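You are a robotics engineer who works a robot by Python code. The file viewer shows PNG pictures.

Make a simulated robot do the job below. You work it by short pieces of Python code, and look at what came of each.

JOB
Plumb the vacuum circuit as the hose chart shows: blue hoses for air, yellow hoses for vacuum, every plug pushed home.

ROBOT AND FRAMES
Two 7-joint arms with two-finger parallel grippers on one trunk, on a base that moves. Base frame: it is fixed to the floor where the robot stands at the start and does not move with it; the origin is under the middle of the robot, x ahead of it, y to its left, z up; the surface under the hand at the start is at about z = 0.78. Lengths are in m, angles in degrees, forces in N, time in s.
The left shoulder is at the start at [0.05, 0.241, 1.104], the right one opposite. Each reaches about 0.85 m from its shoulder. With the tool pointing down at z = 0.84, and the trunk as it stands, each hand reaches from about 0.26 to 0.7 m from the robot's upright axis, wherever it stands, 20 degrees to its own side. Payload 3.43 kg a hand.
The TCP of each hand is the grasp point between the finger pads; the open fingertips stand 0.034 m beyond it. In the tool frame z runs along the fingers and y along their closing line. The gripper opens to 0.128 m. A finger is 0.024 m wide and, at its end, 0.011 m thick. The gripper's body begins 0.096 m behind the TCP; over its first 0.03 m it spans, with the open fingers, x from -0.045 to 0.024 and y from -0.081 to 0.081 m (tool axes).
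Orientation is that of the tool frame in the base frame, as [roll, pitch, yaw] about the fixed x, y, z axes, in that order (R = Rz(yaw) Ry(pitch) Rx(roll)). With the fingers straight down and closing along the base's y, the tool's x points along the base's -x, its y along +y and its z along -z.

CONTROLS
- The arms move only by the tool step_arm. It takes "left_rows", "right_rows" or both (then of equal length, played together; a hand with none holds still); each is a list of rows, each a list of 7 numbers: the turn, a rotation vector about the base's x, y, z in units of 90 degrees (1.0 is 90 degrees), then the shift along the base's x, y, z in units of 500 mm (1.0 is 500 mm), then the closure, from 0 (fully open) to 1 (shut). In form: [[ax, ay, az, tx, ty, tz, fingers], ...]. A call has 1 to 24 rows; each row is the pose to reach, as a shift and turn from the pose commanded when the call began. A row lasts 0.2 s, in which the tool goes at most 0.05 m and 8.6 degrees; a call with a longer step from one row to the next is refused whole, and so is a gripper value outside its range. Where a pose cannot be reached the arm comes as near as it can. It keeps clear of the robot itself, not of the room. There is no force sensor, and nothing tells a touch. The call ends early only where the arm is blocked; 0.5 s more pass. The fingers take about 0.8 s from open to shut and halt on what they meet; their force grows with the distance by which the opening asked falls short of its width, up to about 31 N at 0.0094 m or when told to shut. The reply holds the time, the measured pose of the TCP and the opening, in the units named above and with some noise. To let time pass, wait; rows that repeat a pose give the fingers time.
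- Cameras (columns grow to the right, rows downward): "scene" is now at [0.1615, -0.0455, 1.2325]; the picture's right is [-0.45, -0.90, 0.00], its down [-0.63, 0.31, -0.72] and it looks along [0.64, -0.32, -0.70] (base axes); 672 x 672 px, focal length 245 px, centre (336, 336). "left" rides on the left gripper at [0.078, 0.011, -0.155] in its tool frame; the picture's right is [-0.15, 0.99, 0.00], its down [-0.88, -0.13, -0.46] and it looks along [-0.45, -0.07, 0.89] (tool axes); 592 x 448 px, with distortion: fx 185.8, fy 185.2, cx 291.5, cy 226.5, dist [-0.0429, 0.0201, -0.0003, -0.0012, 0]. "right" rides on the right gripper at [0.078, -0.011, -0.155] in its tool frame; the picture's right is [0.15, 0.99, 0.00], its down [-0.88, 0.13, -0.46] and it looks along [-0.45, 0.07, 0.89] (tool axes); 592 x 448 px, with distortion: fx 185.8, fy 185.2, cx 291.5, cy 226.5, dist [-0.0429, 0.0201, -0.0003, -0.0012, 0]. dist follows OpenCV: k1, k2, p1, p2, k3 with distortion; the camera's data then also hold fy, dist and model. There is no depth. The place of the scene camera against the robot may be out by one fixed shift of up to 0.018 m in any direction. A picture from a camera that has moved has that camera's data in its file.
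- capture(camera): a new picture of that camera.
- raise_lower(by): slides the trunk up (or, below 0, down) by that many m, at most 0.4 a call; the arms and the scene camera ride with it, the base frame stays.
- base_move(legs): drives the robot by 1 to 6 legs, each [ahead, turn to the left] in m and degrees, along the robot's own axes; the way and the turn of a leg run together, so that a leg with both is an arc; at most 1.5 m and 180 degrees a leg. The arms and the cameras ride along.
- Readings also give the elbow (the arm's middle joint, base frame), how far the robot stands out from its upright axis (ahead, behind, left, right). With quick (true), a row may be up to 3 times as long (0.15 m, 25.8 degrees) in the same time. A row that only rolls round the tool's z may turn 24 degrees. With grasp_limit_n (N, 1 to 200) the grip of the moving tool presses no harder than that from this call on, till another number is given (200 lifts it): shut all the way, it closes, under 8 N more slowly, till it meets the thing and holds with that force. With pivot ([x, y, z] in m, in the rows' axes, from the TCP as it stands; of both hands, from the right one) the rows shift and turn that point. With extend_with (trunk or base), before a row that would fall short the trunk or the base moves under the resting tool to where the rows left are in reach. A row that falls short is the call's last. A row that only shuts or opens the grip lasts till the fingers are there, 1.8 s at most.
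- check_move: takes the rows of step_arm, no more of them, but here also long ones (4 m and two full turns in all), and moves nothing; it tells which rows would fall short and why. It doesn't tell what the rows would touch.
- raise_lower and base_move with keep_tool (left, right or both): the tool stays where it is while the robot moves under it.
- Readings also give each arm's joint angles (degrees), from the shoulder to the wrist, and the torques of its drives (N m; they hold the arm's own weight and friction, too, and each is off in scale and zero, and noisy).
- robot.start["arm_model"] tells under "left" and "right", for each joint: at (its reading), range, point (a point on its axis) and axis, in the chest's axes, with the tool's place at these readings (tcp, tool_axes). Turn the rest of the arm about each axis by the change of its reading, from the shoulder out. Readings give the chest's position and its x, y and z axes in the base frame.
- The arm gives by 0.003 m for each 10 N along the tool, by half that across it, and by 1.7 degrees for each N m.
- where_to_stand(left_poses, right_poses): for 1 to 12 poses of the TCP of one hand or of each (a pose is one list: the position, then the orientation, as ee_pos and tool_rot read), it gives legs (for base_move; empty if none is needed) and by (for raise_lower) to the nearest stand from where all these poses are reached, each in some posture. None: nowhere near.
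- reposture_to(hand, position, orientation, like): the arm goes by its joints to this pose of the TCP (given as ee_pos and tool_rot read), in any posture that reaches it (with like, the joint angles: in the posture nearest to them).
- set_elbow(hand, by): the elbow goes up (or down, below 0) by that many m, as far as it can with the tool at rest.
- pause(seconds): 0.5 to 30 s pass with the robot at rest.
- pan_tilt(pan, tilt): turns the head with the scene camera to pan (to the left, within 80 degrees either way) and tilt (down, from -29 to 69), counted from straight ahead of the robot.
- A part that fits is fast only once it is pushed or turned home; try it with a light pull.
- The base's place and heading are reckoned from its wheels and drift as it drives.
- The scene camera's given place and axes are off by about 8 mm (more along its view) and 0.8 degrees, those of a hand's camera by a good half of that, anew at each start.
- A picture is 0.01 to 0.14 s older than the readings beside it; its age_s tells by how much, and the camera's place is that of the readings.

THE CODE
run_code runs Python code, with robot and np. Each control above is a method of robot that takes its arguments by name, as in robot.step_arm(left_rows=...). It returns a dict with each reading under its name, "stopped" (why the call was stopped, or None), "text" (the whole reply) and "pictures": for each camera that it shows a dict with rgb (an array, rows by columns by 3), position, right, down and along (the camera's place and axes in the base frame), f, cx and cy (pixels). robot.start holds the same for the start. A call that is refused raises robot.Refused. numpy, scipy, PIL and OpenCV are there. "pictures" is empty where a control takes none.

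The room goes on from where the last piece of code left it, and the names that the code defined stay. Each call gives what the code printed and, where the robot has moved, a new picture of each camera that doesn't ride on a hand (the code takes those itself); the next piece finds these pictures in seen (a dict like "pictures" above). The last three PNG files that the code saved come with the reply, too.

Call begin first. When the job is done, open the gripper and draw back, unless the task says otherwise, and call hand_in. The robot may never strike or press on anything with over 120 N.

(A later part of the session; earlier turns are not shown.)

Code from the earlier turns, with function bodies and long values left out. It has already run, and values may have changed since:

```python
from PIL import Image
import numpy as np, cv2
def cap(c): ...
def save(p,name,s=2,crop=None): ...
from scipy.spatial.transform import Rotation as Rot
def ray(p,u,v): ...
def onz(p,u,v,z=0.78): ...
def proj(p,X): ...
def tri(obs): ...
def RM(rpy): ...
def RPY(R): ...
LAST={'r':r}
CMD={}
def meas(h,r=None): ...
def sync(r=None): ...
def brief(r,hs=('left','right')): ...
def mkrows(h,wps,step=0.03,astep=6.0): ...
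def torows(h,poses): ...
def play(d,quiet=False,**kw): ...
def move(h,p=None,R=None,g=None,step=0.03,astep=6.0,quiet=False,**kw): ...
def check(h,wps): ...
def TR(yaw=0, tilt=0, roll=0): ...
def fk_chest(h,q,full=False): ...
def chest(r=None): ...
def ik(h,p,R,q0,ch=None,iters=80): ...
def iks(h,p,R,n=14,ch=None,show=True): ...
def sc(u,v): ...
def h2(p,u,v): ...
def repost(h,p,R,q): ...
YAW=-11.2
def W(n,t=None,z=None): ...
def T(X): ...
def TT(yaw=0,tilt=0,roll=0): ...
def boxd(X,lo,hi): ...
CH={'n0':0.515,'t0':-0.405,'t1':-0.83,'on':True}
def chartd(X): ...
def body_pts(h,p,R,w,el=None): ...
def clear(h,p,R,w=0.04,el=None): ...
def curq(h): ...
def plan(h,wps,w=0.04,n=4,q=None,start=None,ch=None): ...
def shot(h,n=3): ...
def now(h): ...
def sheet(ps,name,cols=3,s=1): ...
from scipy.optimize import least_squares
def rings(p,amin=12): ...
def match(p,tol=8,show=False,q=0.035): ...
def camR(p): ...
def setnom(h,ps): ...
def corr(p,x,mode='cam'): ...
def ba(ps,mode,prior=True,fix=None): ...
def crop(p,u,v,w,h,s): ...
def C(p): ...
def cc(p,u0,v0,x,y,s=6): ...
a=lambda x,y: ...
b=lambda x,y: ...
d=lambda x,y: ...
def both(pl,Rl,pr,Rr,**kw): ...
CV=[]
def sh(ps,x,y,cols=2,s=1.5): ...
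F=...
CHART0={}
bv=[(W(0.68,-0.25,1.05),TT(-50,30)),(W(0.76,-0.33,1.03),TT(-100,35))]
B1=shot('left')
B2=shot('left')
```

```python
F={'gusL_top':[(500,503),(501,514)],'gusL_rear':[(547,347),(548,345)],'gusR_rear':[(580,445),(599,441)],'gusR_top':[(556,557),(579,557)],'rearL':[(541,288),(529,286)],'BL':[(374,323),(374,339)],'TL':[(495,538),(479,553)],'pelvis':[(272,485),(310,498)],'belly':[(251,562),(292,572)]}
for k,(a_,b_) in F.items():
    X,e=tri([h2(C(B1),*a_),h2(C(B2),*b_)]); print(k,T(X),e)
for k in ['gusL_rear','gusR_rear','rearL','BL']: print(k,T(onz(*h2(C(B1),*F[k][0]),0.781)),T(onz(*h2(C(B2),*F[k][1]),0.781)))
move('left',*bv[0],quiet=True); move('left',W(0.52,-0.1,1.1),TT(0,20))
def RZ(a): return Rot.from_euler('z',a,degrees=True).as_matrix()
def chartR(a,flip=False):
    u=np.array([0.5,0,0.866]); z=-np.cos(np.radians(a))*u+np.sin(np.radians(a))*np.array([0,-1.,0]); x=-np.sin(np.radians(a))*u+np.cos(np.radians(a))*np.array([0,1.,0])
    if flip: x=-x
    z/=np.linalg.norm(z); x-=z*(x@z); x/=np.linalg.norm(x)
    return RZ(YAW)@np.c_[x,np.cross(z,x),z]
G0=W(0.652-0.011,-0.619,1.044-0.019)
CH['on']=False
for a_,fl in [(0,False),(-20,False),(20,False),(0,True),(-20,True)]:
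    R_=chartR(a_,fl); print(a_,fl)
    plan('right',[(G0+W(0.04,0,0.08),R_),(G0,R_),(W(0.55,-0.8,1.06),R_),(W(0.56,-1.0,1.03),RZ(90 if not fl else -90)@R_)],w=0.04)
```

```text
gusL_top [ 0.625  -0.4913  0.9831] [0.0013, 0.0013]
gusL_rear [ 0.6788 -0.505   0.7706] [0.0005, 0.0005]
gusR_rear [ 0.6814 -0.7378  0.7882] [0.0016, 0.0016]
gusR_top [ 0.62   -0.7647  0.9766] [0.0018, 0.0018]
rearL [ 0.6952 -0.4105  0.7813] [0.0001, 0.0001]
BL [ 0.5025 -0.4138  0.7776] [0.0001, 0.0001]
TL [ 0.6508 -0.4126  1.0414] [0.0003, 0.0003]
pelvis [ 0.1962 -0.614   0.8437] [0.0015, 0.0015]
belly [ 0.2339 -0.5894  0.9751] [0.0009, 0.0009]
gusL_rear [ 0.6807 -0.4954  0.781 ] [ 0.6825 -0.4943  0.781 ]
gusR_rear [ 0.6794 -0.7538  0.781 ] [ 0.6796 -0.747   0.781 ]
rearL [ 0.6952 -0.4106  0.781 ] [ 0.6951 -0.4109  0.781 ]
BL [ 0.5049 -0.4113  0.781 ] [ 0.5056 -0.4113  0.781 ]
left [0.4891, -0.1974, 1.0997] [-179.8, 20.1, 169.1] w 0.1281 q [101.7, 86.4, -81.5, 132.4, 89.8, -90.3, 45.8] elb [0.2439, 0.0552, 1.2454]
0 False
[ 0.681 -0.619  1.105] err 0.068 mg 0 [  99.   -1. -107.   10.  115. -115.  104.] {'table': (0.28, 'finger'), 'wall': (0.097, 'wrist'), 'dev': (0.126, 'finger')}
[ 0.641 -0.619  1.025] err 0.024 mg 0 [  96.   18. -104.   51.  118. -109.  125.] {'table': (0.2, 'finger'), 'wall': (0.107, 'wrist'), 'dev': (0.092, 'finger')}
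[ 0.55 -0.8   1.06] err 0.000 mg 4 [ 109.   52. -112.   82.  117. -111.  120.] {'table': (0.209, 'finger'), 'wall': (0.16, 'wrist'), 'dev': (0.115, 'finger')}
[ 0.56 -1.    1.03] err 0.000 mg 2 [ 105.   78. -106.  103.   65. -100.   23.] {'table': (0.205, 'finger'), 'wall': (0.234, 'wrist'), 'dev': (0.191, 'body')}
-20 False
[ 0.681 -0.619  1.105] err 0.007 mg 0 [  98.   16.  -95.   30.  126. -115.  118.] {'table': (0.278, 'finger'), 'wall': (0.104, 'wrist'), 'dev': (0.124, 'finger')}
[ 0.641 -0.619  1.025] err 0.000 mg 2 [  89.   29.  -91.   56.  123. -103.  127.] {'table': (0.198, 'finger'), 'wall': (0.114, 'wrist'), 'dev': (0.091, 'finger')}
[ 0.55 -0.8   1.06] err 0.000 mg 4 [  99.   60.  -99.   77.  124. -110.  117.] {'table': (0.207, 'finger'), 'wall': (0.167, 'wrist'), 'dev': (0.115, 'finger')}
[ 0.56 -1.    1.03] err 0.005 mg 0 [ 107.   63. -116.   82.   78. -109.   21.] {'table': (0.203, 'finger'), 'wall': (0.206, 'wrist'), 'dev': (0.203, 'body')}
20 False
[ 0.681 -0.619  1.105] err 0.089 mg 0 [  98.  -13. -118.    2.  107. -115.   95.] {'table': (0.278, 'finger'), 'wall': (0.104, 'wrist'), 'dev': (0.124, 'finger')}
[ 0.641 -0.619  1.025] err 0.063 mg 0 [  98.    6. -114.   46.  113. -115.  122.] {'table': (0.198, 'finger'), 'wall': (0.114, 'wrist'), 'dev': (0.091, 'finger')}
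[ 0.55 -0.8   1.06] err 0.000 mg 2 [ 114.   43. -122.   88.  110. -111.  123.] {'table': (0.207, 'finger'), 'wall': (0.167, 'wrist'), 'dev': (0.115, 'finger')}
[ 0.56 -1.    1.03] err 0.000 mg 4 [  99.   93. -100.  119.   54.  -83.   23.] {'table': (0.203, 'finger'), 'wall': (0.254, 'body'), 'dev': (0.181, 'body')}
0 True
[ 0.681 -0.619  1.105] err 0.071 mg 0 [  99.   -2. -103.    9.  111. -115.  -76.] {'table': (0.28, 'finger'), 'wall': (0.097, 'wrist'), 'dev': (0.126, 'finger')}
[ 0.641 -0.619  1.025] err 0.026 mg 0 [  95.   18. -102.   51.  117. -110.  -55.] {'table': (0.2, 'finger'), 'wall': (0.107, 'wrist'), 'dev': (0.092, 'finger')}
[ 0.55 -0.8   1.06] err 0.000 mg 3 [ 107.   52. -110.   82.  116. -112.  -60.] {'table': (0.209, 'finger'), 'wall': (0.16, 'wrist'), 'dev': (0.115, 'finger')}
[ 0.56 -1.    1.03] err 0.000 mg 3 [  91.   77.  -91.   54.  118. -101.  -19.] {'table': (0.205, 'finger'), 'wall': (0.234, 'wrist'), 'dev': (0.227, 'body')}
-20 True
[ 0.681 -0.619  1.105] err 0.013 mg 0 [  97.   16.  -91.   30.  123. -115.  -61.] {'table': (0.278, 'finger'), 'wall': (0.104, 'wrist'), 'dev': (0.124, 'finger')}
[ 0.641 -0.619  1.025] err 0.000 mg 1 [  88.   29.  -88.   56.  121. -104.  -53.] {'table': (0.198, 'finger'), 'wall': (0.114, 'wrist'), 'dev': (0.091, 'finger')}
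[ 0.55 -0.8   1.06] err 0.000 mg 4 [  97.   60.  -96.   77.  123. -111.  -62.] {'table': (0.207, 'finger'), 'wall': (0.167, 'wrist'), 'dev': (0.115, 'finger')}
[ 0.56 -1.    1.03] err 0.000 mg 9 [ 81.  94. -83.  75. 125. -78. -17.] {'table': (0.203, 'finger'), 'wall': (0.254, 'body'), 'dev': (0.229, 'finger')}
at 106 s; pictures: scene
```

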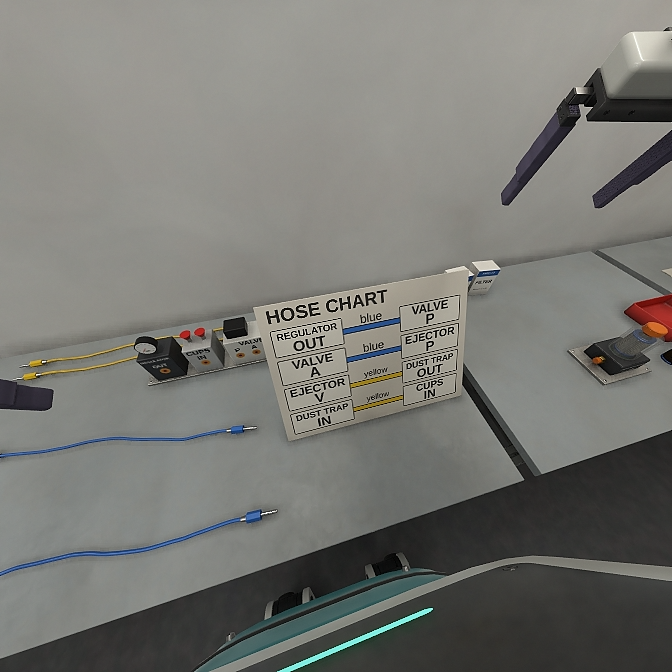

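```python
def foot(g,ang):
    P_=np.array([[0.50,-0.411],[0.50,-0.829],[0.696,-0.829],[0.696,-0.411]])-np.array([0.641,-0.619])
    c_,s_=np.cos(np.radians(ang)),np.sin(np.radians(ang)); return (P_@np.array([[c_,s_],[-s_,c_]])+g).round(3).tolist()
path=[((0.60,-0.63),0),((0.56,-0.72),-15),((0.55,-0.85),-50),((0.55,-0.95),-75),((0.55,-1.04),-90)]
for g_,an in path: print(g_,an,foot(np.array(g_),an))
for a_,fl in [(-35,True),(-40,True)]:
    R_=chartR(a_,fl); print(a_,fl)
    wp=[(G0+W(0.03,-0.05,0.09),R_),(G0,R_)]+[(W(g_[0],g_[1],1.055),RZ(an)@R_) for g_,an in path]
    plan('right',wp,w=0.04); check('right',wp)
```

```text
(0.6, -0.63) 0 [[0.459, -0.422], [0.459, -0.84], [0.655, -0.84], [0.655, -0.422]]
(0.56, -0.72) -15 [[0.478, -0.483], [0.369, -0.886], [0.559, -0.937], [0.667, -0.533]]
(0.55, -0.85) -50 [[0.619, -0.608], [0.298, -0.877], [0.424, -1.027], [0.745, -0.758]]
(0.55, -0.95) -75 [[0.714, -0.76], [0.311, -0.868], [0.361, -1.057], [0.765, -0.949]]
(0.55, -1.04) -90 [[0.758, -0.899], [0.34, -0.899], [0.34, -1.095], [0.758, -1.095]]
-35 True
[ 0.671 -0.669  1.115] err 0.000 mg 0 [  92.   32.  -80.   41.  127. -114.  -58.] {'table': (0.289, 'finger'), 'wall': (0.128, 'body'), 'dev': (0.138, 'finger')}
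[ 0.641 -0.619  1.025] err 0.000 mg 5 [  79.   36.  -76.   61.  123. -100.  -52.] {'table': (0.199, 'finger'), 'wall': (0.135, 'body'), 'dev': (0.091, 'finger')}
[ 0.6   -0.63   1.055] err 0.000 mg 15 [ 79.  45. -74.  76. 126. -99. -45.] {'table': (0.207, 'finger'), 'wall': (0.168, 'body'), 'dev': (0.1, 'body')}
[ 0.56  -0.72   1.055] err 0.000 mg 17 [ 72.  67. -68.  90. 128. -93. -40.] {'table': (0.229, 'finger'), 'wall': (0.211, 'body'), 'dev': (0.139, 'body')}
[ 0.55  -0.85   1.055] err 0.000 mg 25 [ 60.  92. -62.  93. 135. -77. -35.] {'table': (0.229, 'finger'), 'wall': (0.269, 'body'), 'dev': (0.178, 'finger')}
[ 0.55  -0.95   1.055] err 0.000 mg 26 [ 72. 102. -78.  90. 137. -67. -28.] {'table': (0.229, 'finger'), 'wall': (0.341, 'body'), 'dev': (0.249, 'finger')}
[ 0.55  -1.04   1.055] err 0.000 mg 28 [ 87. 103. -90.  79. 132. -67. -23.] {'table': (0.229, 'finger'), 'wall': (0.369, 'finger'), 'dev': (0.31, 'finger')}
every row is in reach
-40 True
[ 0.671 -0.669  1.115] err 0.000 mg 2 [  89.   34.  -76.   43.  128. -112.  -57.] {'table': (0.29, 'finger'), 'wall': (0.13, 'body'), 'dev': (0.139, 'finger')}
[ 0.641 -0.619  1.025] err 0.000 mg 6 [ 75.  38. -71.  62. 123. -99. -52.] {'table': (0.2, 'finger'), 'wall': (0.137, 'body'), 'dev': (0.086, 'body')}
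[ 0.6   -0.63   1.055] err 0.000 mg 16 [ 74.  47. -68.  77. 126. -98. -44.] {'table': (0.208, 'finger'), 'wall': (0.17, 'body'), 'dev': (0.094, 'body')}
[ 0.56  -0.72   1.055] err 0.000 mg 19 [ 64.  68. -60.  90. 129. -91. -41.] {'table': (0.23, 'finger'), 'wall': (0.214, 'body'), 'dev': (0.137, 'body')}
[ 0.55  -0.85   1.055] err 0.000 mg 22 [ 52.  96. -59.  95. 141. -70. -40.] {'table': (0.23, 'finger'), 'wall': (0.276, 'body'), 'dev': (0.178, 'finger')}
[ 0.55  -0.95   1.055] err 0.000 mg 21 [ 77. 105. -84.  93. 139. -62. -31.] {'table': (0.23, 'finger'), 'wall': (0.352, 'body'), 'dev': (0.249, 'finger')}
[ 0.55  -1.04   1.055] err 0.000 mg 27 [ 96. 106. -97.  83. 131. -63. -24.] {'table': (0.23, 'finger'), 'wall': (0.367, 'finger'), 'dev': (0.31, 'finger')}
every row is in reach
at 106 s; pictures: scene
```

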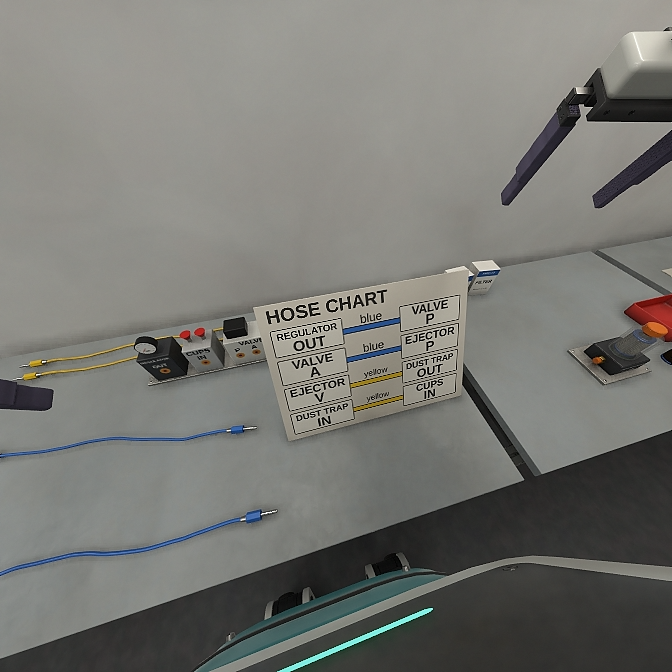

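```python
RC=chartR(-38,True); CH['on']=True
sync()
wp=[(W(0.62,-0.75,1.17),TT(40,25)),(G0+W(0.03,-0.05,0.09),RC)]
plan('right',wp,w=0.06)
move('right',*wp[0],g=0.5,quiet=True); move('right',*wp[1])
p=shot('right'); q=C(p)
def draw(p,lines,name,s=2,pts=()):
    im=cv2.resize(p['rgb'],None,fx=s,fy=s,interpolation=cv2.INTER_CUBIC)
    for a,b in lines:
        X=np.linspace(a,b,40); X=X[(X-p['position'])@p['along']>0.02]
        if len(X)>1:
            for uv in proj(p,X): cv2.circle(im,tuple(int(v) for v in (uv+0.5)*s),1,(255,0,0),-1)
    for X in pts: cv2.circle(im,tuple(int(v) for v in (proj(p,X)+0.5)*s),3,(0,255,0),1)
    Image.fromarray(im).save(name)
draw(q,[(W(0.6525,-0.411,1.043),W(0.651,-0.827,1.044))],'a.png',pts=[G0])
```

```text
[ 0.62 -0.75  1.17] err 0.000 mg 20 [107.  70. -81. 106. 103. -87.  -1.] {'table': (0.354, 'finger'), 'wall': (0.275, 'body'), 'dev': (0.225, 'finger'), 'chart': (0.064, 'finger')}
[ 0.671 -0.669  1.115] err 0.000 mg 2 [  90.   33.  -77.   42.  127. -113.  -57.] {'table': (0.285, 'finger'), 'wall': (0.129, 'body'), 'dev': (0.131, 'finger'), 'chart': (0.032, 'finger')}
right [0.5286, -0.7868, 1.1113] [143.9, 32.3, -122.5] w 0.0636 q [93.4, 33.7, -87.7, 42.4, 134.5, -110.2, -59.8] elb [0.295, -0.9176, 1.2475]
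at 112 s; pictures: scene, a.png
```

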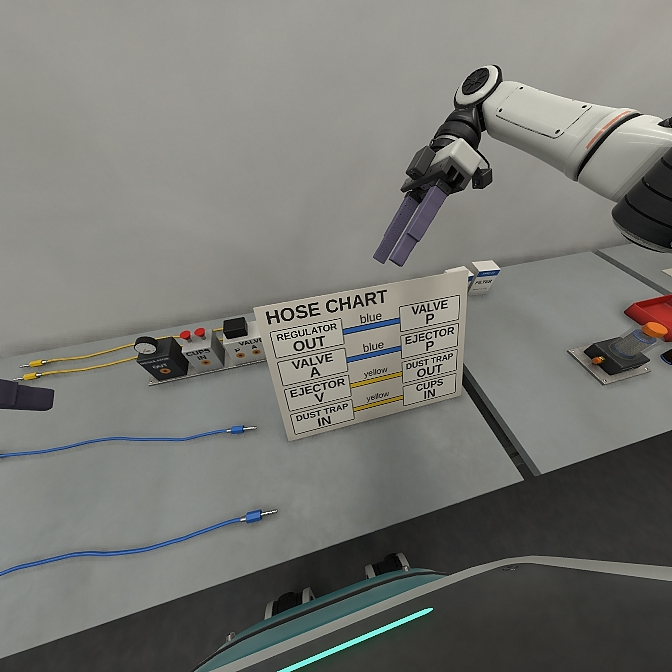

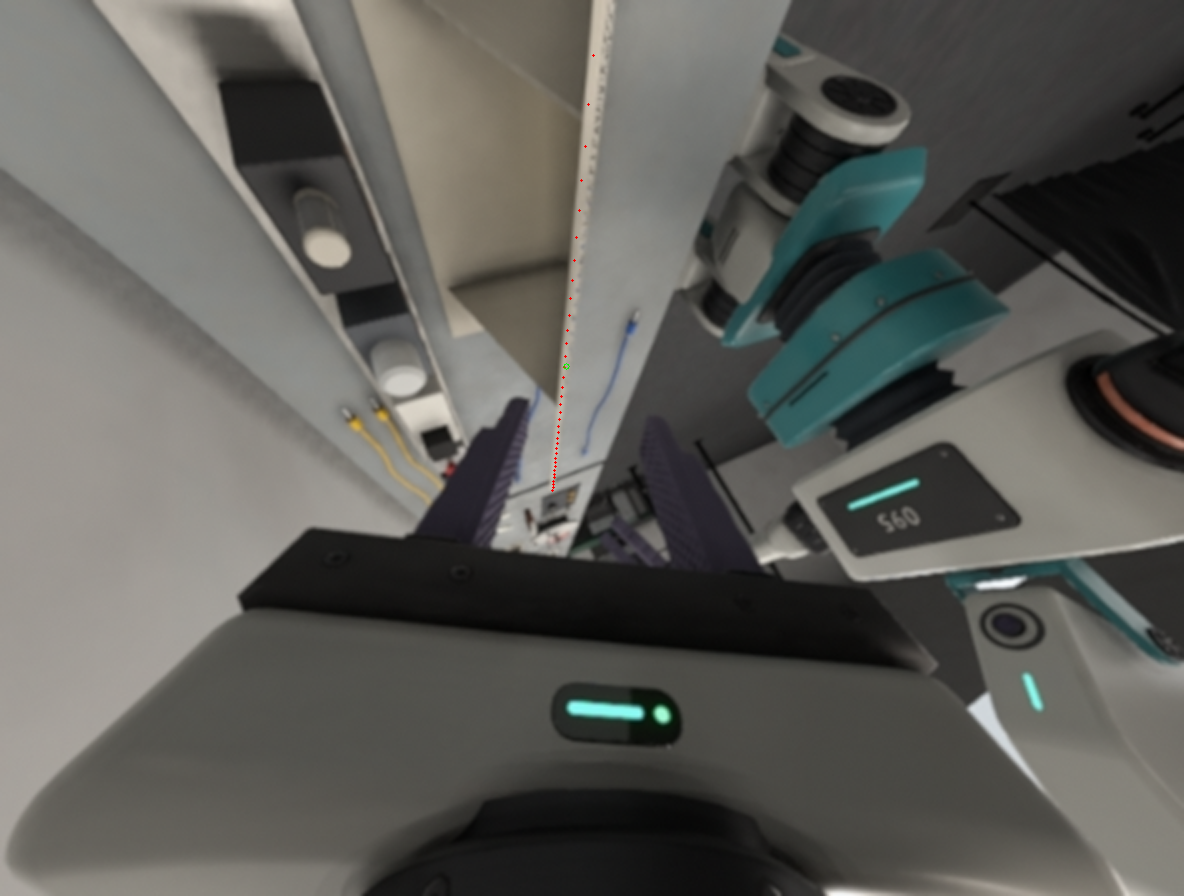

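```python
def resid(h):
    pm,Rm=meas(h); p,R=CMD[h]
    return T(pm-p)*1000,np.degrees(T(Rot.from_matrix(Rm@R.T).as_rotvec()))
def goto(h,p=None,R=None,g=None,tol=0.0005,quiet=True,**kw):
    # free-air move, then trim by the measured pose
    p=CMD[h][0] if p is None else np.array(p,float); R=CMD[h][1] if R is None else R
    r=move(h,p,R,g,quiet=True,**kw)
    for i in range(2):
        if r['stopped']: break
        d,a=resid(h)
        if np.linalg.norm(d)<tol*1000 and np.linalg.norm(a)<0.3: break
        if np.linalg.norm(d)>12: print('large residual',d,a); break
        CMD[h]=meas(h); r=move(h,p,R,quiet=True)
    if not quiet: brief(r,[h]); print('resid',*resid(h))
    return r
print(resid('right'))
sync()
goto('right',G0,RC,step=0.015,quiet=False)
p=shot('right'); q=C(p)
draw(q,[(W(0.6525,-0.411,1.043),W(0.651,-0.827,1.044))],'a.png',pts=[G0]); print(LAST['r']['right_joint torques'])
```

```text
(array([ 0.709 , -0.3793, -3.5   ]), array([-0.1208, -0.2526, -0.1373]))
right [0.5078, -0.7317, 1.0267] [143.7, 32.1, -122.5] w 0.0636 q [84.5, 38.2, -88.6, 61.0, 133.4, -94.3, -56.1] elb [0.2751, -0.935, 1.2071]
resid [-0.7497 -0.1327  1.7   ] [-0.0909  0.099   0.0758]
[15.92, 0.54, 5.87, 0.42, 0.8, -0.17, -0.01]
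at 115 s; pictures: scene, a.png
```

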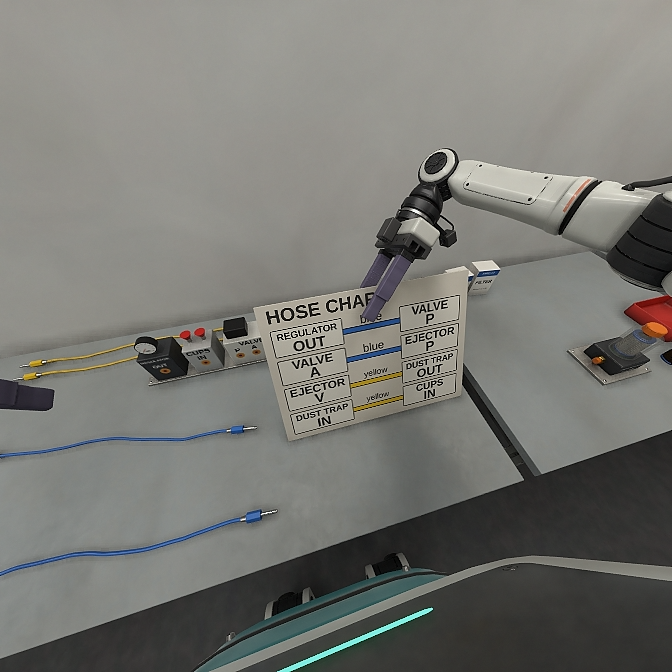

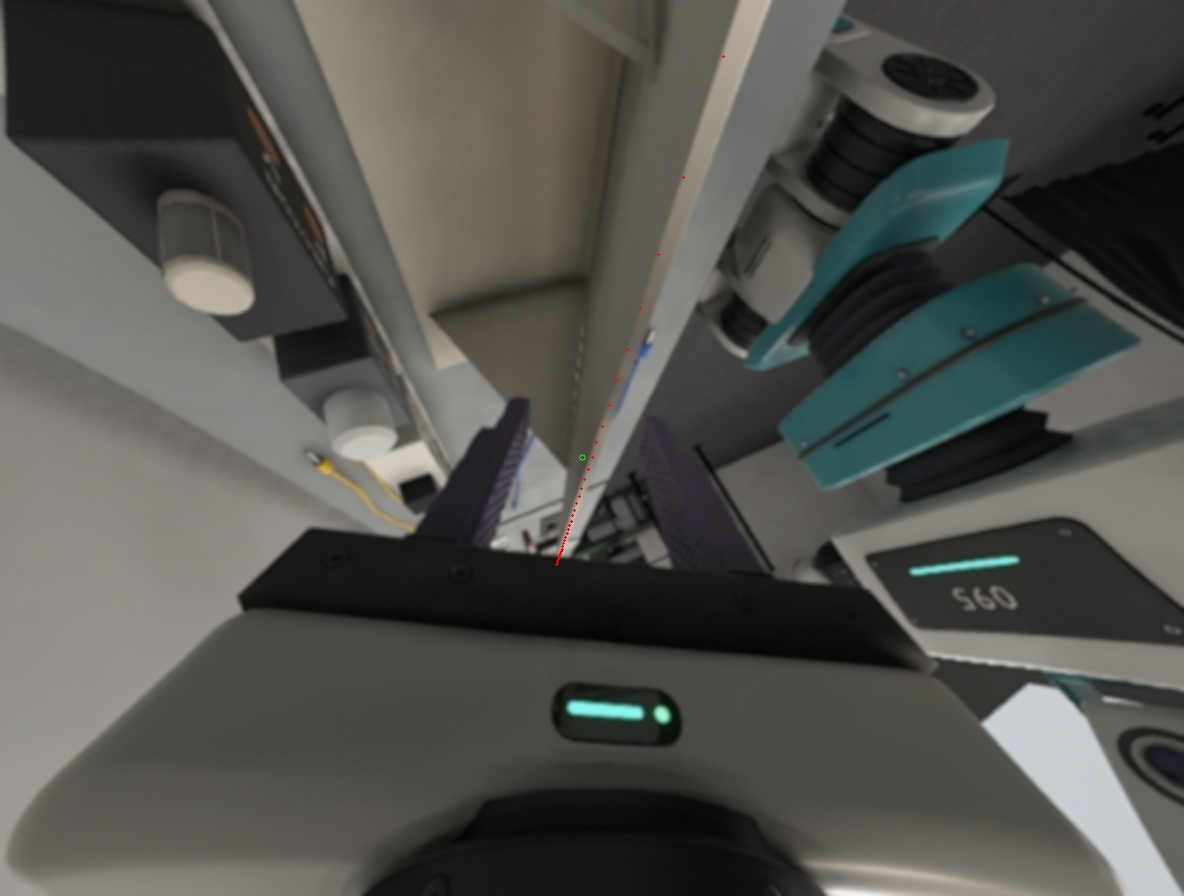

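```python
def grip(h,g,n=1,**kw):
    p,R=CMD[h]; return play({h:[(p,R,g)]*n},quiet=True,**kw)
def st(h,tag=''):
    r=LAST['r']; d,a=resid(h); print(tag,'tcp',T(meas(h)[0]),'res',d.round(1),a.round(2),'w',r[h+'_gripper_width'],'tq',r[h+'_joint torques'],'cz',r['chest position'][2])
st('right','pre')
move('right',CMD['right'][0]+W(-0.001,0,0),quiet=True); st('right')
grip('right',0.85); st('right'); grip('right',1.0,2); st('right','closed')
GCH=meas('right'); S_home=cap('scene')
for i in range(3):
    move('right',CMD['right'][0]+W(-0.0005,0,0.002),quiet=True); st('right','lift')
```

```text
pre tcp [ 0.6403 -0.6191  1.0269] res [-0.7 -0.1  1.9] [-0.09  0.1   0.08] w 0.0636 tq [15.92, 0.54, 5.87, 0.42, 0.8, -0.17, -0.01] cz 1.2324
 tcp [ 0.6403 -0.6192  1.0269] res [ 0.3 -0.2  1.9] [-0.09  0.1   0.08] w 0.0636 tq [15.86, 0.56, 6.15, 0.41, 0.81, -0.16, -0.02] cz 1.2324
 tcp [ 0.6397 -0.6193  1.026 ] res [-0.3 -0.3  1. ] [ 0.37 -0.08  0.08] w 0.019 tq [15.37, 0.96, 5.98, 0.59, 0.82, -0.14, -0.03] cz 1.2324
closed tcp [ 0.6393 -0.6178  1.0256] res [-0.7  1.2  0.6] [0.1  0.03 0.28] w 0.0027 tq [16.16, 0.46, 6.4, 0.65, 1.1, -0.16, -0.05] cz 1.2324
lift tcp [ 0.6389 -0.6185  1.0285] res [-0.6  0.5  1.5] [ 0.31 -0.24  0.17] w 0.0027 tq [16.99, 0.97, 6.99, 0.77, 1.32, -0.25, 0.07] cz 1.2324
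lift tcp [ 0.6416 -0.6194  1.0305] res [ 2.6 -0.4  1.5] [ 0.31 -0.24  0.17] w 0.0027 tq [17.18, -0.07, 7.15, 0.36, 1.4, -0.37, 0.07] cz 1.2324
lift tcp [ 0.6394 -0.6176  1.0315] res [0.9 1.4 0.5] [ 0.31 -0.24  0.17] w 0.0027 tq [16.11, 0.54, 7.02, 0.34, 1.36, -0.28, 0.05] cz 1.2324
at 120 s; pictures: scene
```

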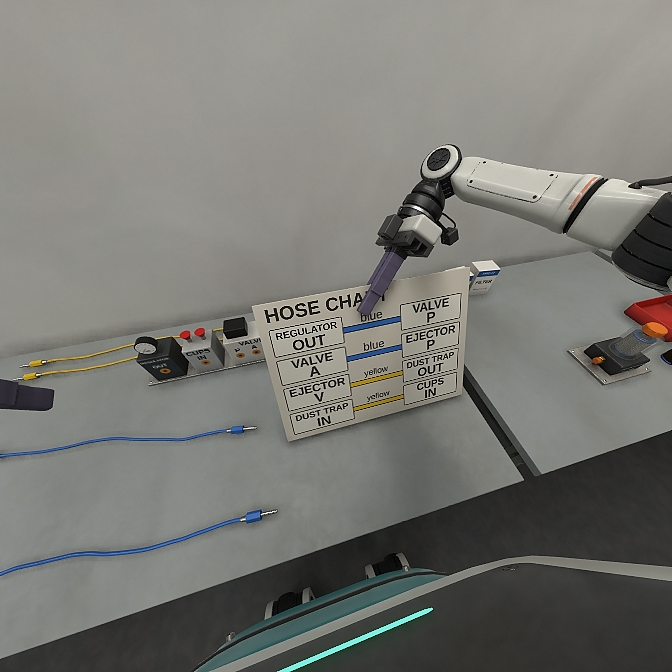

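```python
move('right',W(0.62,-0.619,1.06),step=0.008,quiet=True); st('right')
move('right',W(0.60,-0.63,1.06),step=0.008,quiet=True); st('right')
p=shot('right'); save(p,'a.png')
```

```text
tcp [ 0.6195 -0.619   1.06  ] res [-0.5  0.   0. ] [ 0.28 -0.32  0.12] w 0.0027 tq [15.64, 0.58, 7.54, 0.61, 1.46, -0.21, 0.09] cz 1.2324
 tcp [ 0.6009 -0.63    1.0614] res [0.9 0.  1.4] [ 0.31 -0.24  0.17] w 0.0027 tq [15.06, 0.34, 7.47, 0.21, 1.45, -0.23, 0.01] cz 1.2324
at 123 s; pictures: scene, a.png
```

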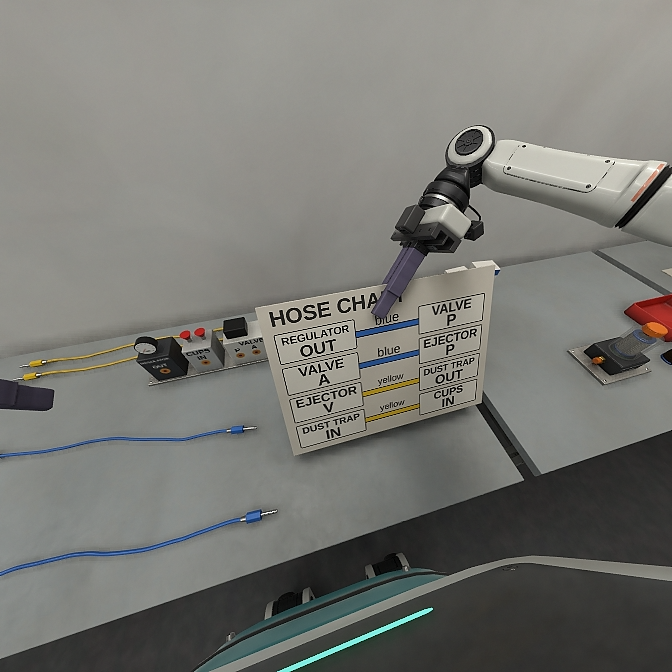

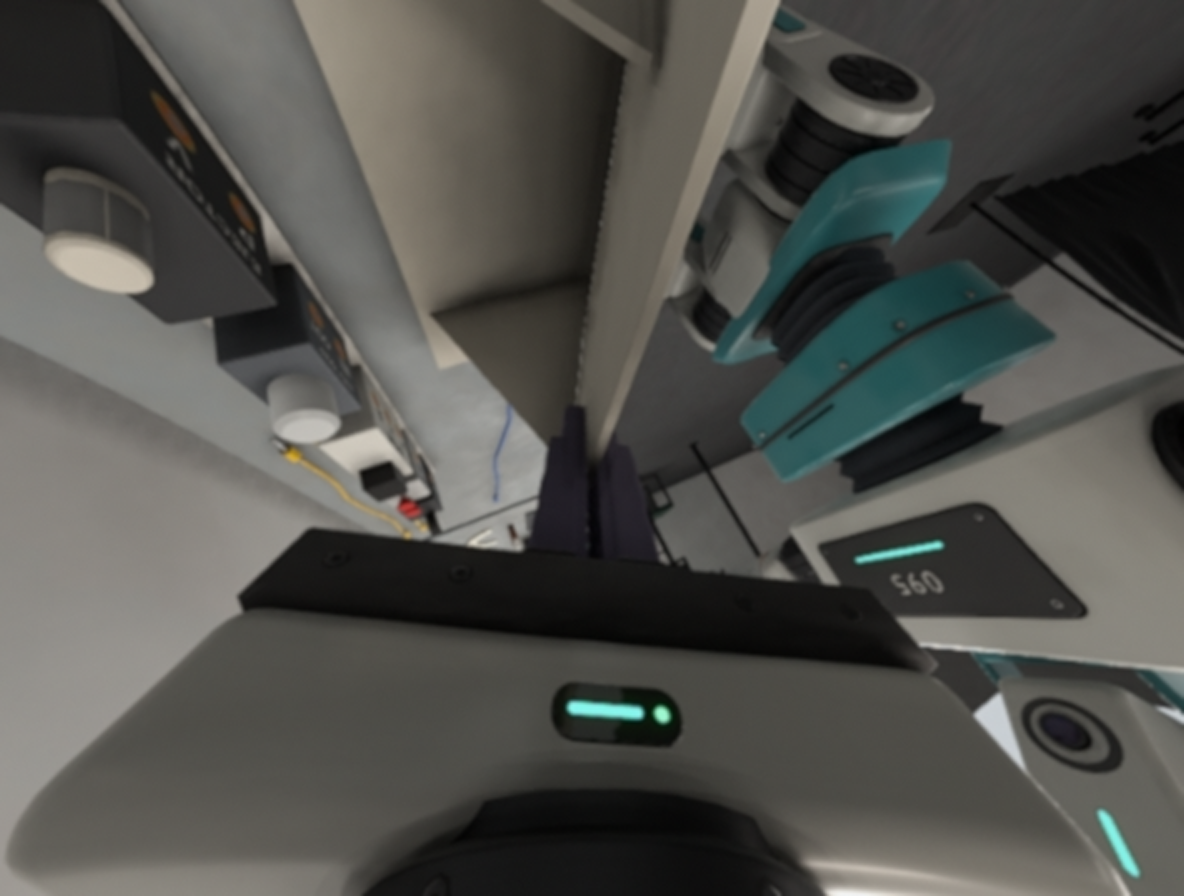

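```python
cpath=[((0.57,-0.72),-15),((0.56,-0.85),-50),((0.555,-0.95),-75),((0.555,-1.05),-90)]
r=play({'right':mkrows('right',[(W(g_[0],g_[1],1.06),RZ(an)@RC,1.0) for g_,an in cpath],step=0.015,astep=3)}); st('right')
r=robot.pan_tilt(pan=-35,tilt=45); LAST['r']=r
p=shot('right'); save(p,'a.png')
```

```text
off right [0.0003 0.0016 0.004 ] 1.54
right [0.3399, -1.1375, 1.0619] [143.8, 32.4, 147.5] w 0.0026 q [77.3, 103.5, -82.6, 77.5, 137.6, -63.9, -27.1] elb [-0.0506, -1.0058, 1.2408]
 tcp [ 0.5544 -1.0498  1.0619] res [-0.6  0.2  1.9] [-0.09 -0.16  0.02] w 0.0026 tq [2.61, 3.53, 5.53, -1.12, 0.1, -0.07, -0.04] cz 1.2279
at 132 s; pictures: scene, a.png
```

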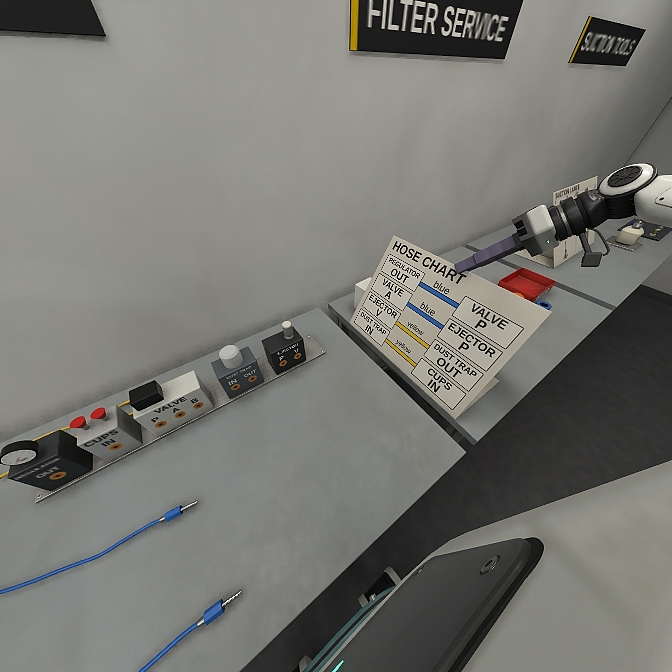

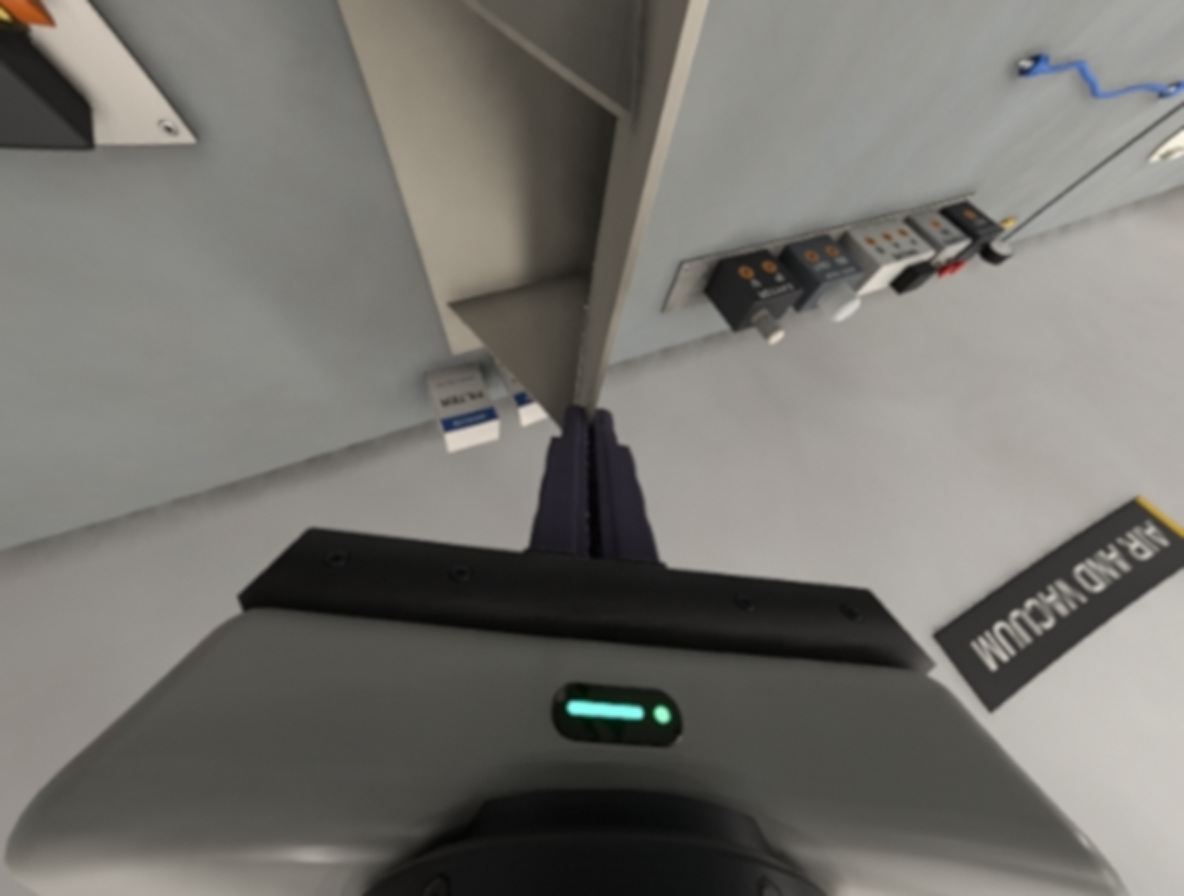

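```python
S=cap('scene'); save(S,'a.png',5,(320,200,620,460))
q=C(p)
def chartpts(g,ang,dz=0):
    o=np.array([0.6393,-0.6178,1.0256])
    P_={'TL':[0.6525,-0.411,1.043],'TR':[0.651,-0.827,1.044],'BL':[0.503,-0.412,0.78],'BR':[0.503,-0.828,0.78],'RL':[0.695,-0.4105,0.78],'RR':[0.695,-0.83,0.78],'gLr':[0.681,-0.495,0.781],'gRr':[0.680,-0.75,0.781],'gLt':[0.625,-0.495,0.983],'gRt':[0.625,-0.75,0.983]}
    return {k:W(RZ(ang)@(np.array(v)-o)+np.array(g)+[0,0,dz]) for k,v in P_.items()}
for dz in (0,-0.036):
    cp=chartpts([0.5544,-1.0498,1.0619],-90,dz)
    print(dz,{k:(proj(q,v)*2).round().tolist() for k,v in cp.items() if k in('RL','gLr','gLt','gRt')})
    print(dz,{k:proj(S,v).round().tolist() for k,v in cp.items() if k in('TL','TR','BL','BR','RR')})
print('tcp in scene',proj(S,meas('right')[0]+0.034*meas('right')[1][:,2]))
```

```text
0 {'RL': [435.0, 363.0], 'gLr': [428.0, 306.0], 'gLt': [563.0, 465.0], 'gRt': [643.0, -15.0]}
0 {'TL': [406.0, 230.0], 'TR': [573.0, 305.0], 'BL': [358.0, 321.0], 'BR': [469.0, 418.0], 'RR': [514.0, 380.0]}
-0.036 {'RL': [427.0, 340.0], 'gLr': [418.0, 281.0], 'gLt': [547.0, 429.0], 'gRt': [569.0, -92.0]}
-0.036 {'TL': [404.0, 243.0], 'TR': [560.0, 320.0], 'BL': [358.0, 328.0], 'BR': [463.0, 425.0], 'RR': [507.0, 387.0]}
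tcp in scene [450.8104 274.4884]
at 132 s; pictures: a.png
```

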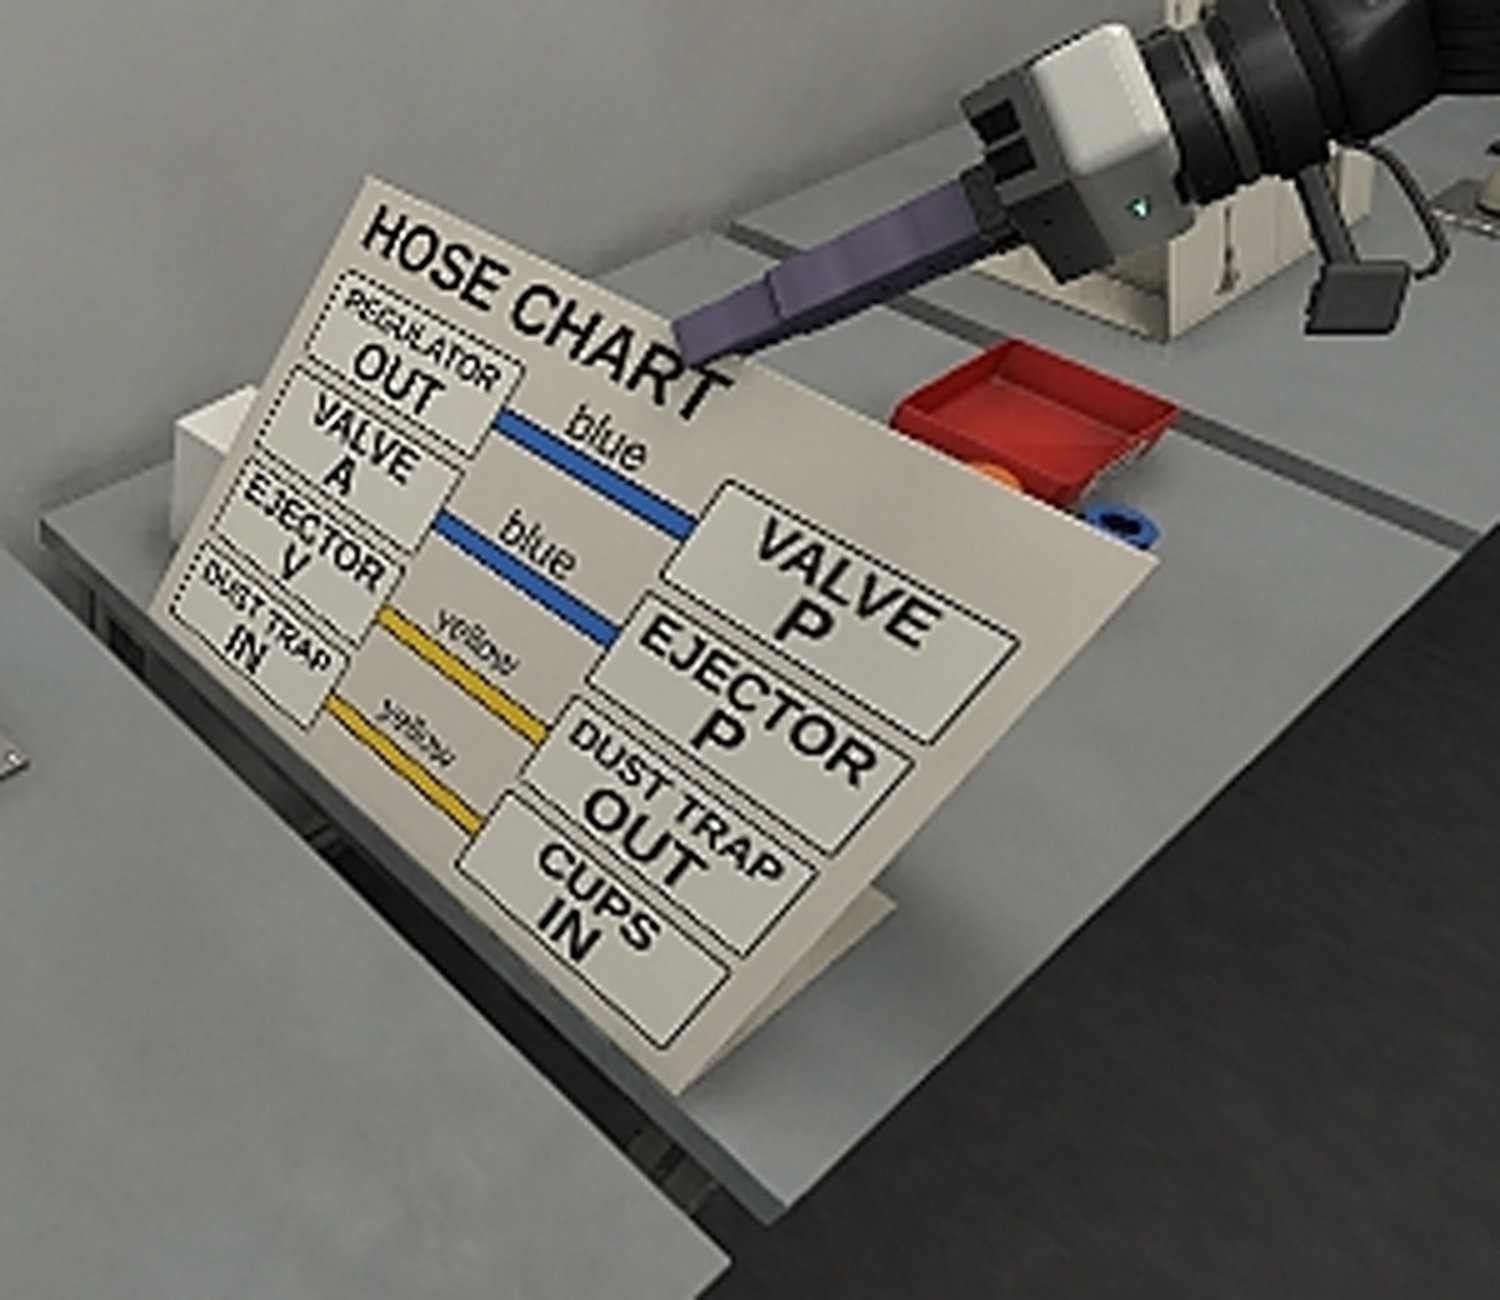

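```python
cp=chartpts([0.5544,-1.0498,1.0619],-90,0)
g=W(0.5544,-1.0498,1.0619)
obsH={'RL':(451-5,355-3),'gLr':(449-3,304-8),'gLt':(563,430)}
obsS={'TL':(393.2,235),'TR':(551.4,311.5),'BL':(349.4,322),'BR':(455.8,419),'RR':(499,381.2)}
def f(x):
    Rr=Rot.from_rotvec(x[3:6]).as_matrix(); e=[]
    for k,uv in obsH.items(): e+=list((proj(q,g+Rr@(cp[k]-g)+x[:3])-np.array(uv)/2)/1.0)
    for k,uv in obsS.items(): e+=list((proj(S,g+Rr@(cp[k]-g)+x[:3]+x[6:9])-uv)/1.0)
    e+=list(x[6:9]/0.012)
    return e
s=least_squares(f,np.zeros(9)); x=s.x; print(T(x[:3]),np.degrees(T(x[3:6])),x[6:],np.round(s.fun,1))
for k in cp: print(k,T(g+Rot.from_rotvec(x[3:6]).apply(cp[k]-g)+x[:3]))
```

```text
[ 0.0263  0.0176 -0.0418] [-0.2516 -0.6898  1.1671] [-0.0071  0.0034  0.0246] [ 1.2 -0.9 -1.5  0.3  0.6  0.6  1.1 -0.   0.1 -0.  -0.1  1.4 -0.8 -0.1 -0.2 -0.7 -0.6  0.3  2.1]
TL [ 0.7875 -1.0411  1.04  ]
TR [ 0.3716 -1.0481  1.036 ]
BL [ 0.7867 -0.8928  0.7763]
BR [ 0.3708 -0.9013  0.7714]
RL [ 0.7921 -1.0847  0.7772]
RR [ 0.3727 -1.0933  0.7722]
gLr [ 0.7073 -1.0725  0.7772]
gRr [ 0.4523 -1.0767  0.7741]
gLt [ 0.7037 -1.0156  0.9789]
gRt [ 0.4488 -1.0208  0.9758]
at 132 s; pictures: none, as the robot has not moved
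```

```python
grip('right',0.9); grip('right',0.6); st('right')
pp,RR=CMD['right']
move('right',pp-0.05*RR[:,2]+[0,0,0.02],step=0.015,quiet=True)
p=shot('right'); save(p,'a.png'); CHV=[p]
move('right',W(0.5,-1.0,1.2),TT(0,20),g=0.0); p=shot('right'); save(p,'b.png'); CHV.append(p)
```

```text
tcp [ 0.5554 -1.0502  1.0614] res [ 0.4 -0.2  1.4] [-0.08 -0.37 -0.02] w 0.0515 tq [3.7, 3.26, 7.05, -0.25, 0.71, 0.26, 0.01] cz 1.2279
right [0.2965, -1.0773, 1.2001] [-179.7, 20.3, 168.8] w 0.1273 q [73.1, 98.7, -38.3, 98.6, 97.2, -103.7, 3.6] elb [-0.0274, -1.0119, 1.2531]
at 138 s; pictures: scene, a.png, b.png
```

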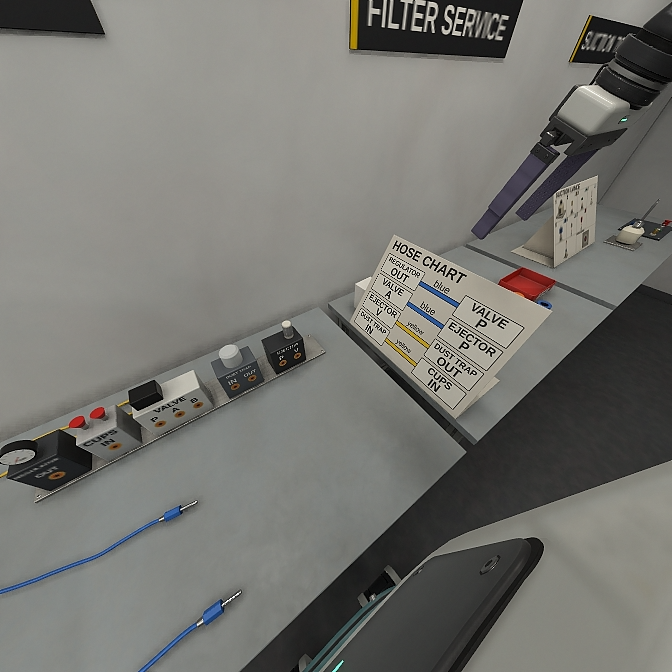

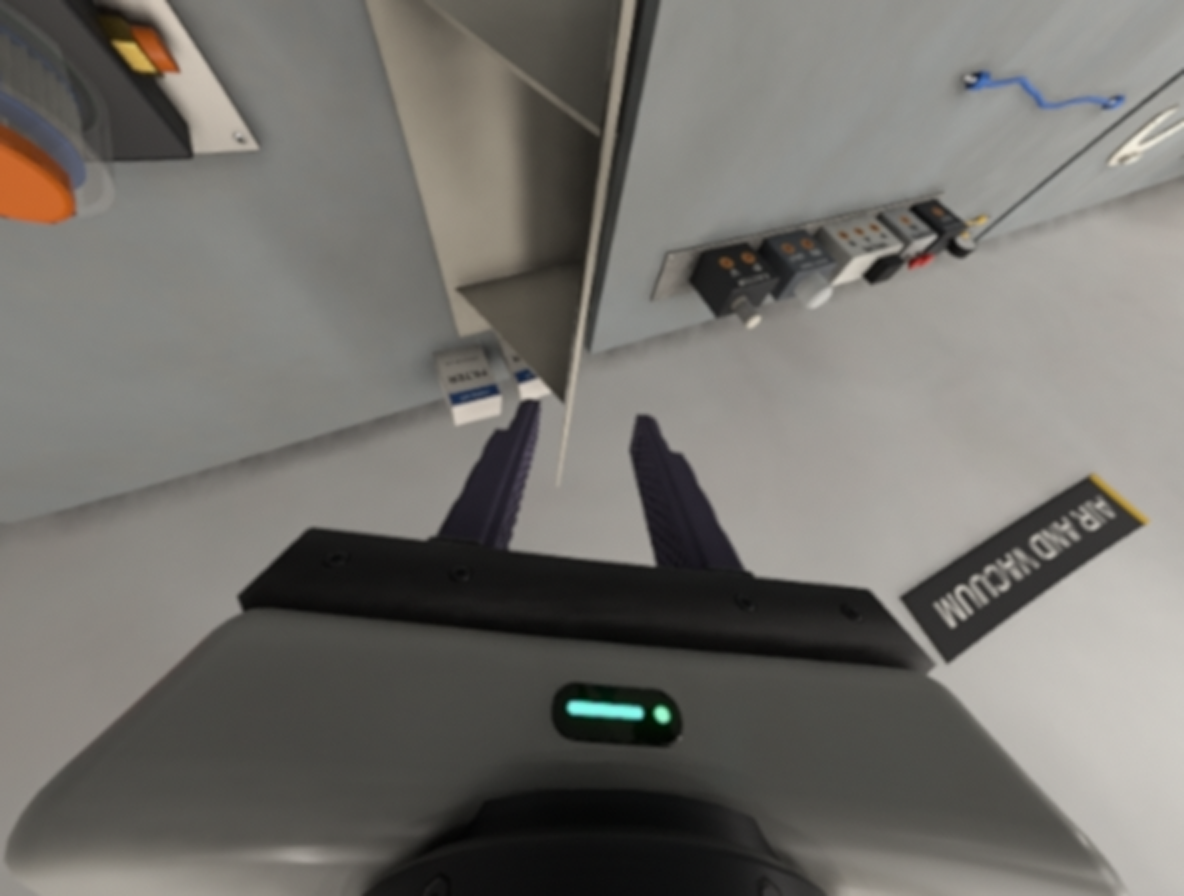

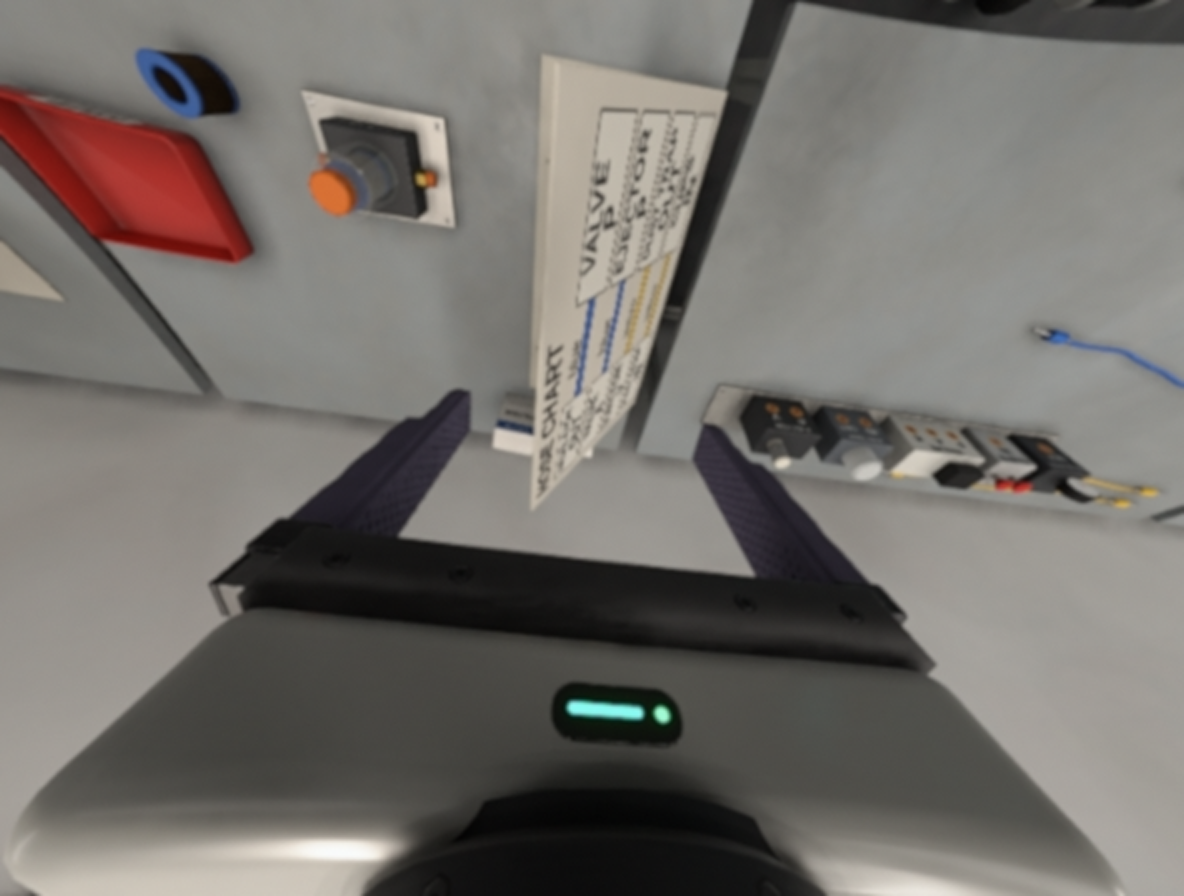

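```python
chartd_home=chartd
def chartd_park(X):
    # map parked chart (turned -90) into the home prism's coordinates
    Y=np.c_[CH['n0']+(-0.893-X[:,1]), CH['t1']+(X[:,0]-0.37), X[:,2]+0.022]
    return chartd_home(Y)
chartd=chartd_park
rv=[(W(0.52,-0.7,1.1),TT(0,25)),(W(0.60,-0.6,0.95),TT(0,25)),(W(0.655,-0.6,0.865),TT(0,25)),(W(0.66,-0.55,0.85),TT(0,42)),(W(0.65,-0.62,0.86),TT(30,35)),(W(0.65,-0.52,0.86),TT(-25,30)),(W(0.67,-0.5,0.89),TT(0,10)),(W(0.655,-0.42,0.865),TT(0,25)),(W(0.65,-0.42,0.865),TT(40,25))]
plan('right',rv,w=0.128); r=check('right',rv)
```

```text
[ 0.52 -0.7   1.1 ] err 0.000 mg 3 [  79.   67.  -55.  141.   82. -101.   69.] {'table': (0.284, 'finger'), 'wall': (0.406, 'finger'), 'dev': (0.235, 'finger'), 'chart': (0.099, 'finger')}
[ 0.6  -0.6   0.95] err 0.000 mg 5 [ 79.  45. -90. 123.  54. -83.  81.] {'table': (0.134, 'finger'), 'wall': (0.326, 'finger'), 'dev': (0.11, 'finger'), 'chart': (0.115, 'arm')}
[ 0.655 -0.6    0.865] err 0.000 mg 24 [ 67.  39. -89. 106.  45. -74.  73.] {'table': (0.049, 'finger'), 'wall': (0.271, 'finger'), 'dev': (0.051, 'finger'), 'chart': (0.117, 'arm')}
[ 0.66 -0.55  0.85] err 0.000 mg 36 [ 53.  32. -85. 107.  14. -77.  83.] {'table': (0.037, 'finger'), 'wall': (0.259, 'finger'), 'dev': (0.039, 'finger'), 'chart': (0.117, 'arm')}
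[ 0.65 -0.62  0.86] err 0.000 mg 32 [ 55.  54. -80. 111.  44. -50.  37.] {'table': (0.038, 'finger'), 'wall': (0.238, 'finger'), 'dev': (0.018, 'finger'), 'chart': (0.06, 'arm')}
[ 0.65 -0.52  0.86] err 0.000 mg 17 [ 55.  16. -78.  95.  27. -98.  96.] {'table': (0.044, 'finger'), 'wall': (0.244, 'finger'), 'dev': (0.024, 'finger'), 'chart': (0.075, 'arm')}
[ 0.67 -0.5   0.89] err 0.000 mg 21 [ 73.  18. -84.  82.  65. -84.  65.] {'table': (0.051, 'finger'), 'wall': (0.244, 'body'), 'dev': (0.028, 'finger'), 'chart': (0.191, 'arm')}
[ 0.655 -0.42   0.865] err 0.000 mg 30 [ 70.   8. -92.  86.  45. -80.  84.] {'table': (0.049, 'finger'), 'wall': (0.256, 'body'), 'dev': (0.045, 'finger'), 'chart': (0.226, 'arm')}
[ 0.65  -0.42   0.865] err 0.000 mg 33 [ 67.  18. -88.  91.  53. -65.  38.] {'table': (0.049, 'finger'), 'wall': (0.233, 'finger'), 'dev': (0.013, 'finger'), 'chart': (0.202, 'arm')}
every row is in reach
at 138 s; pictures: scene
```

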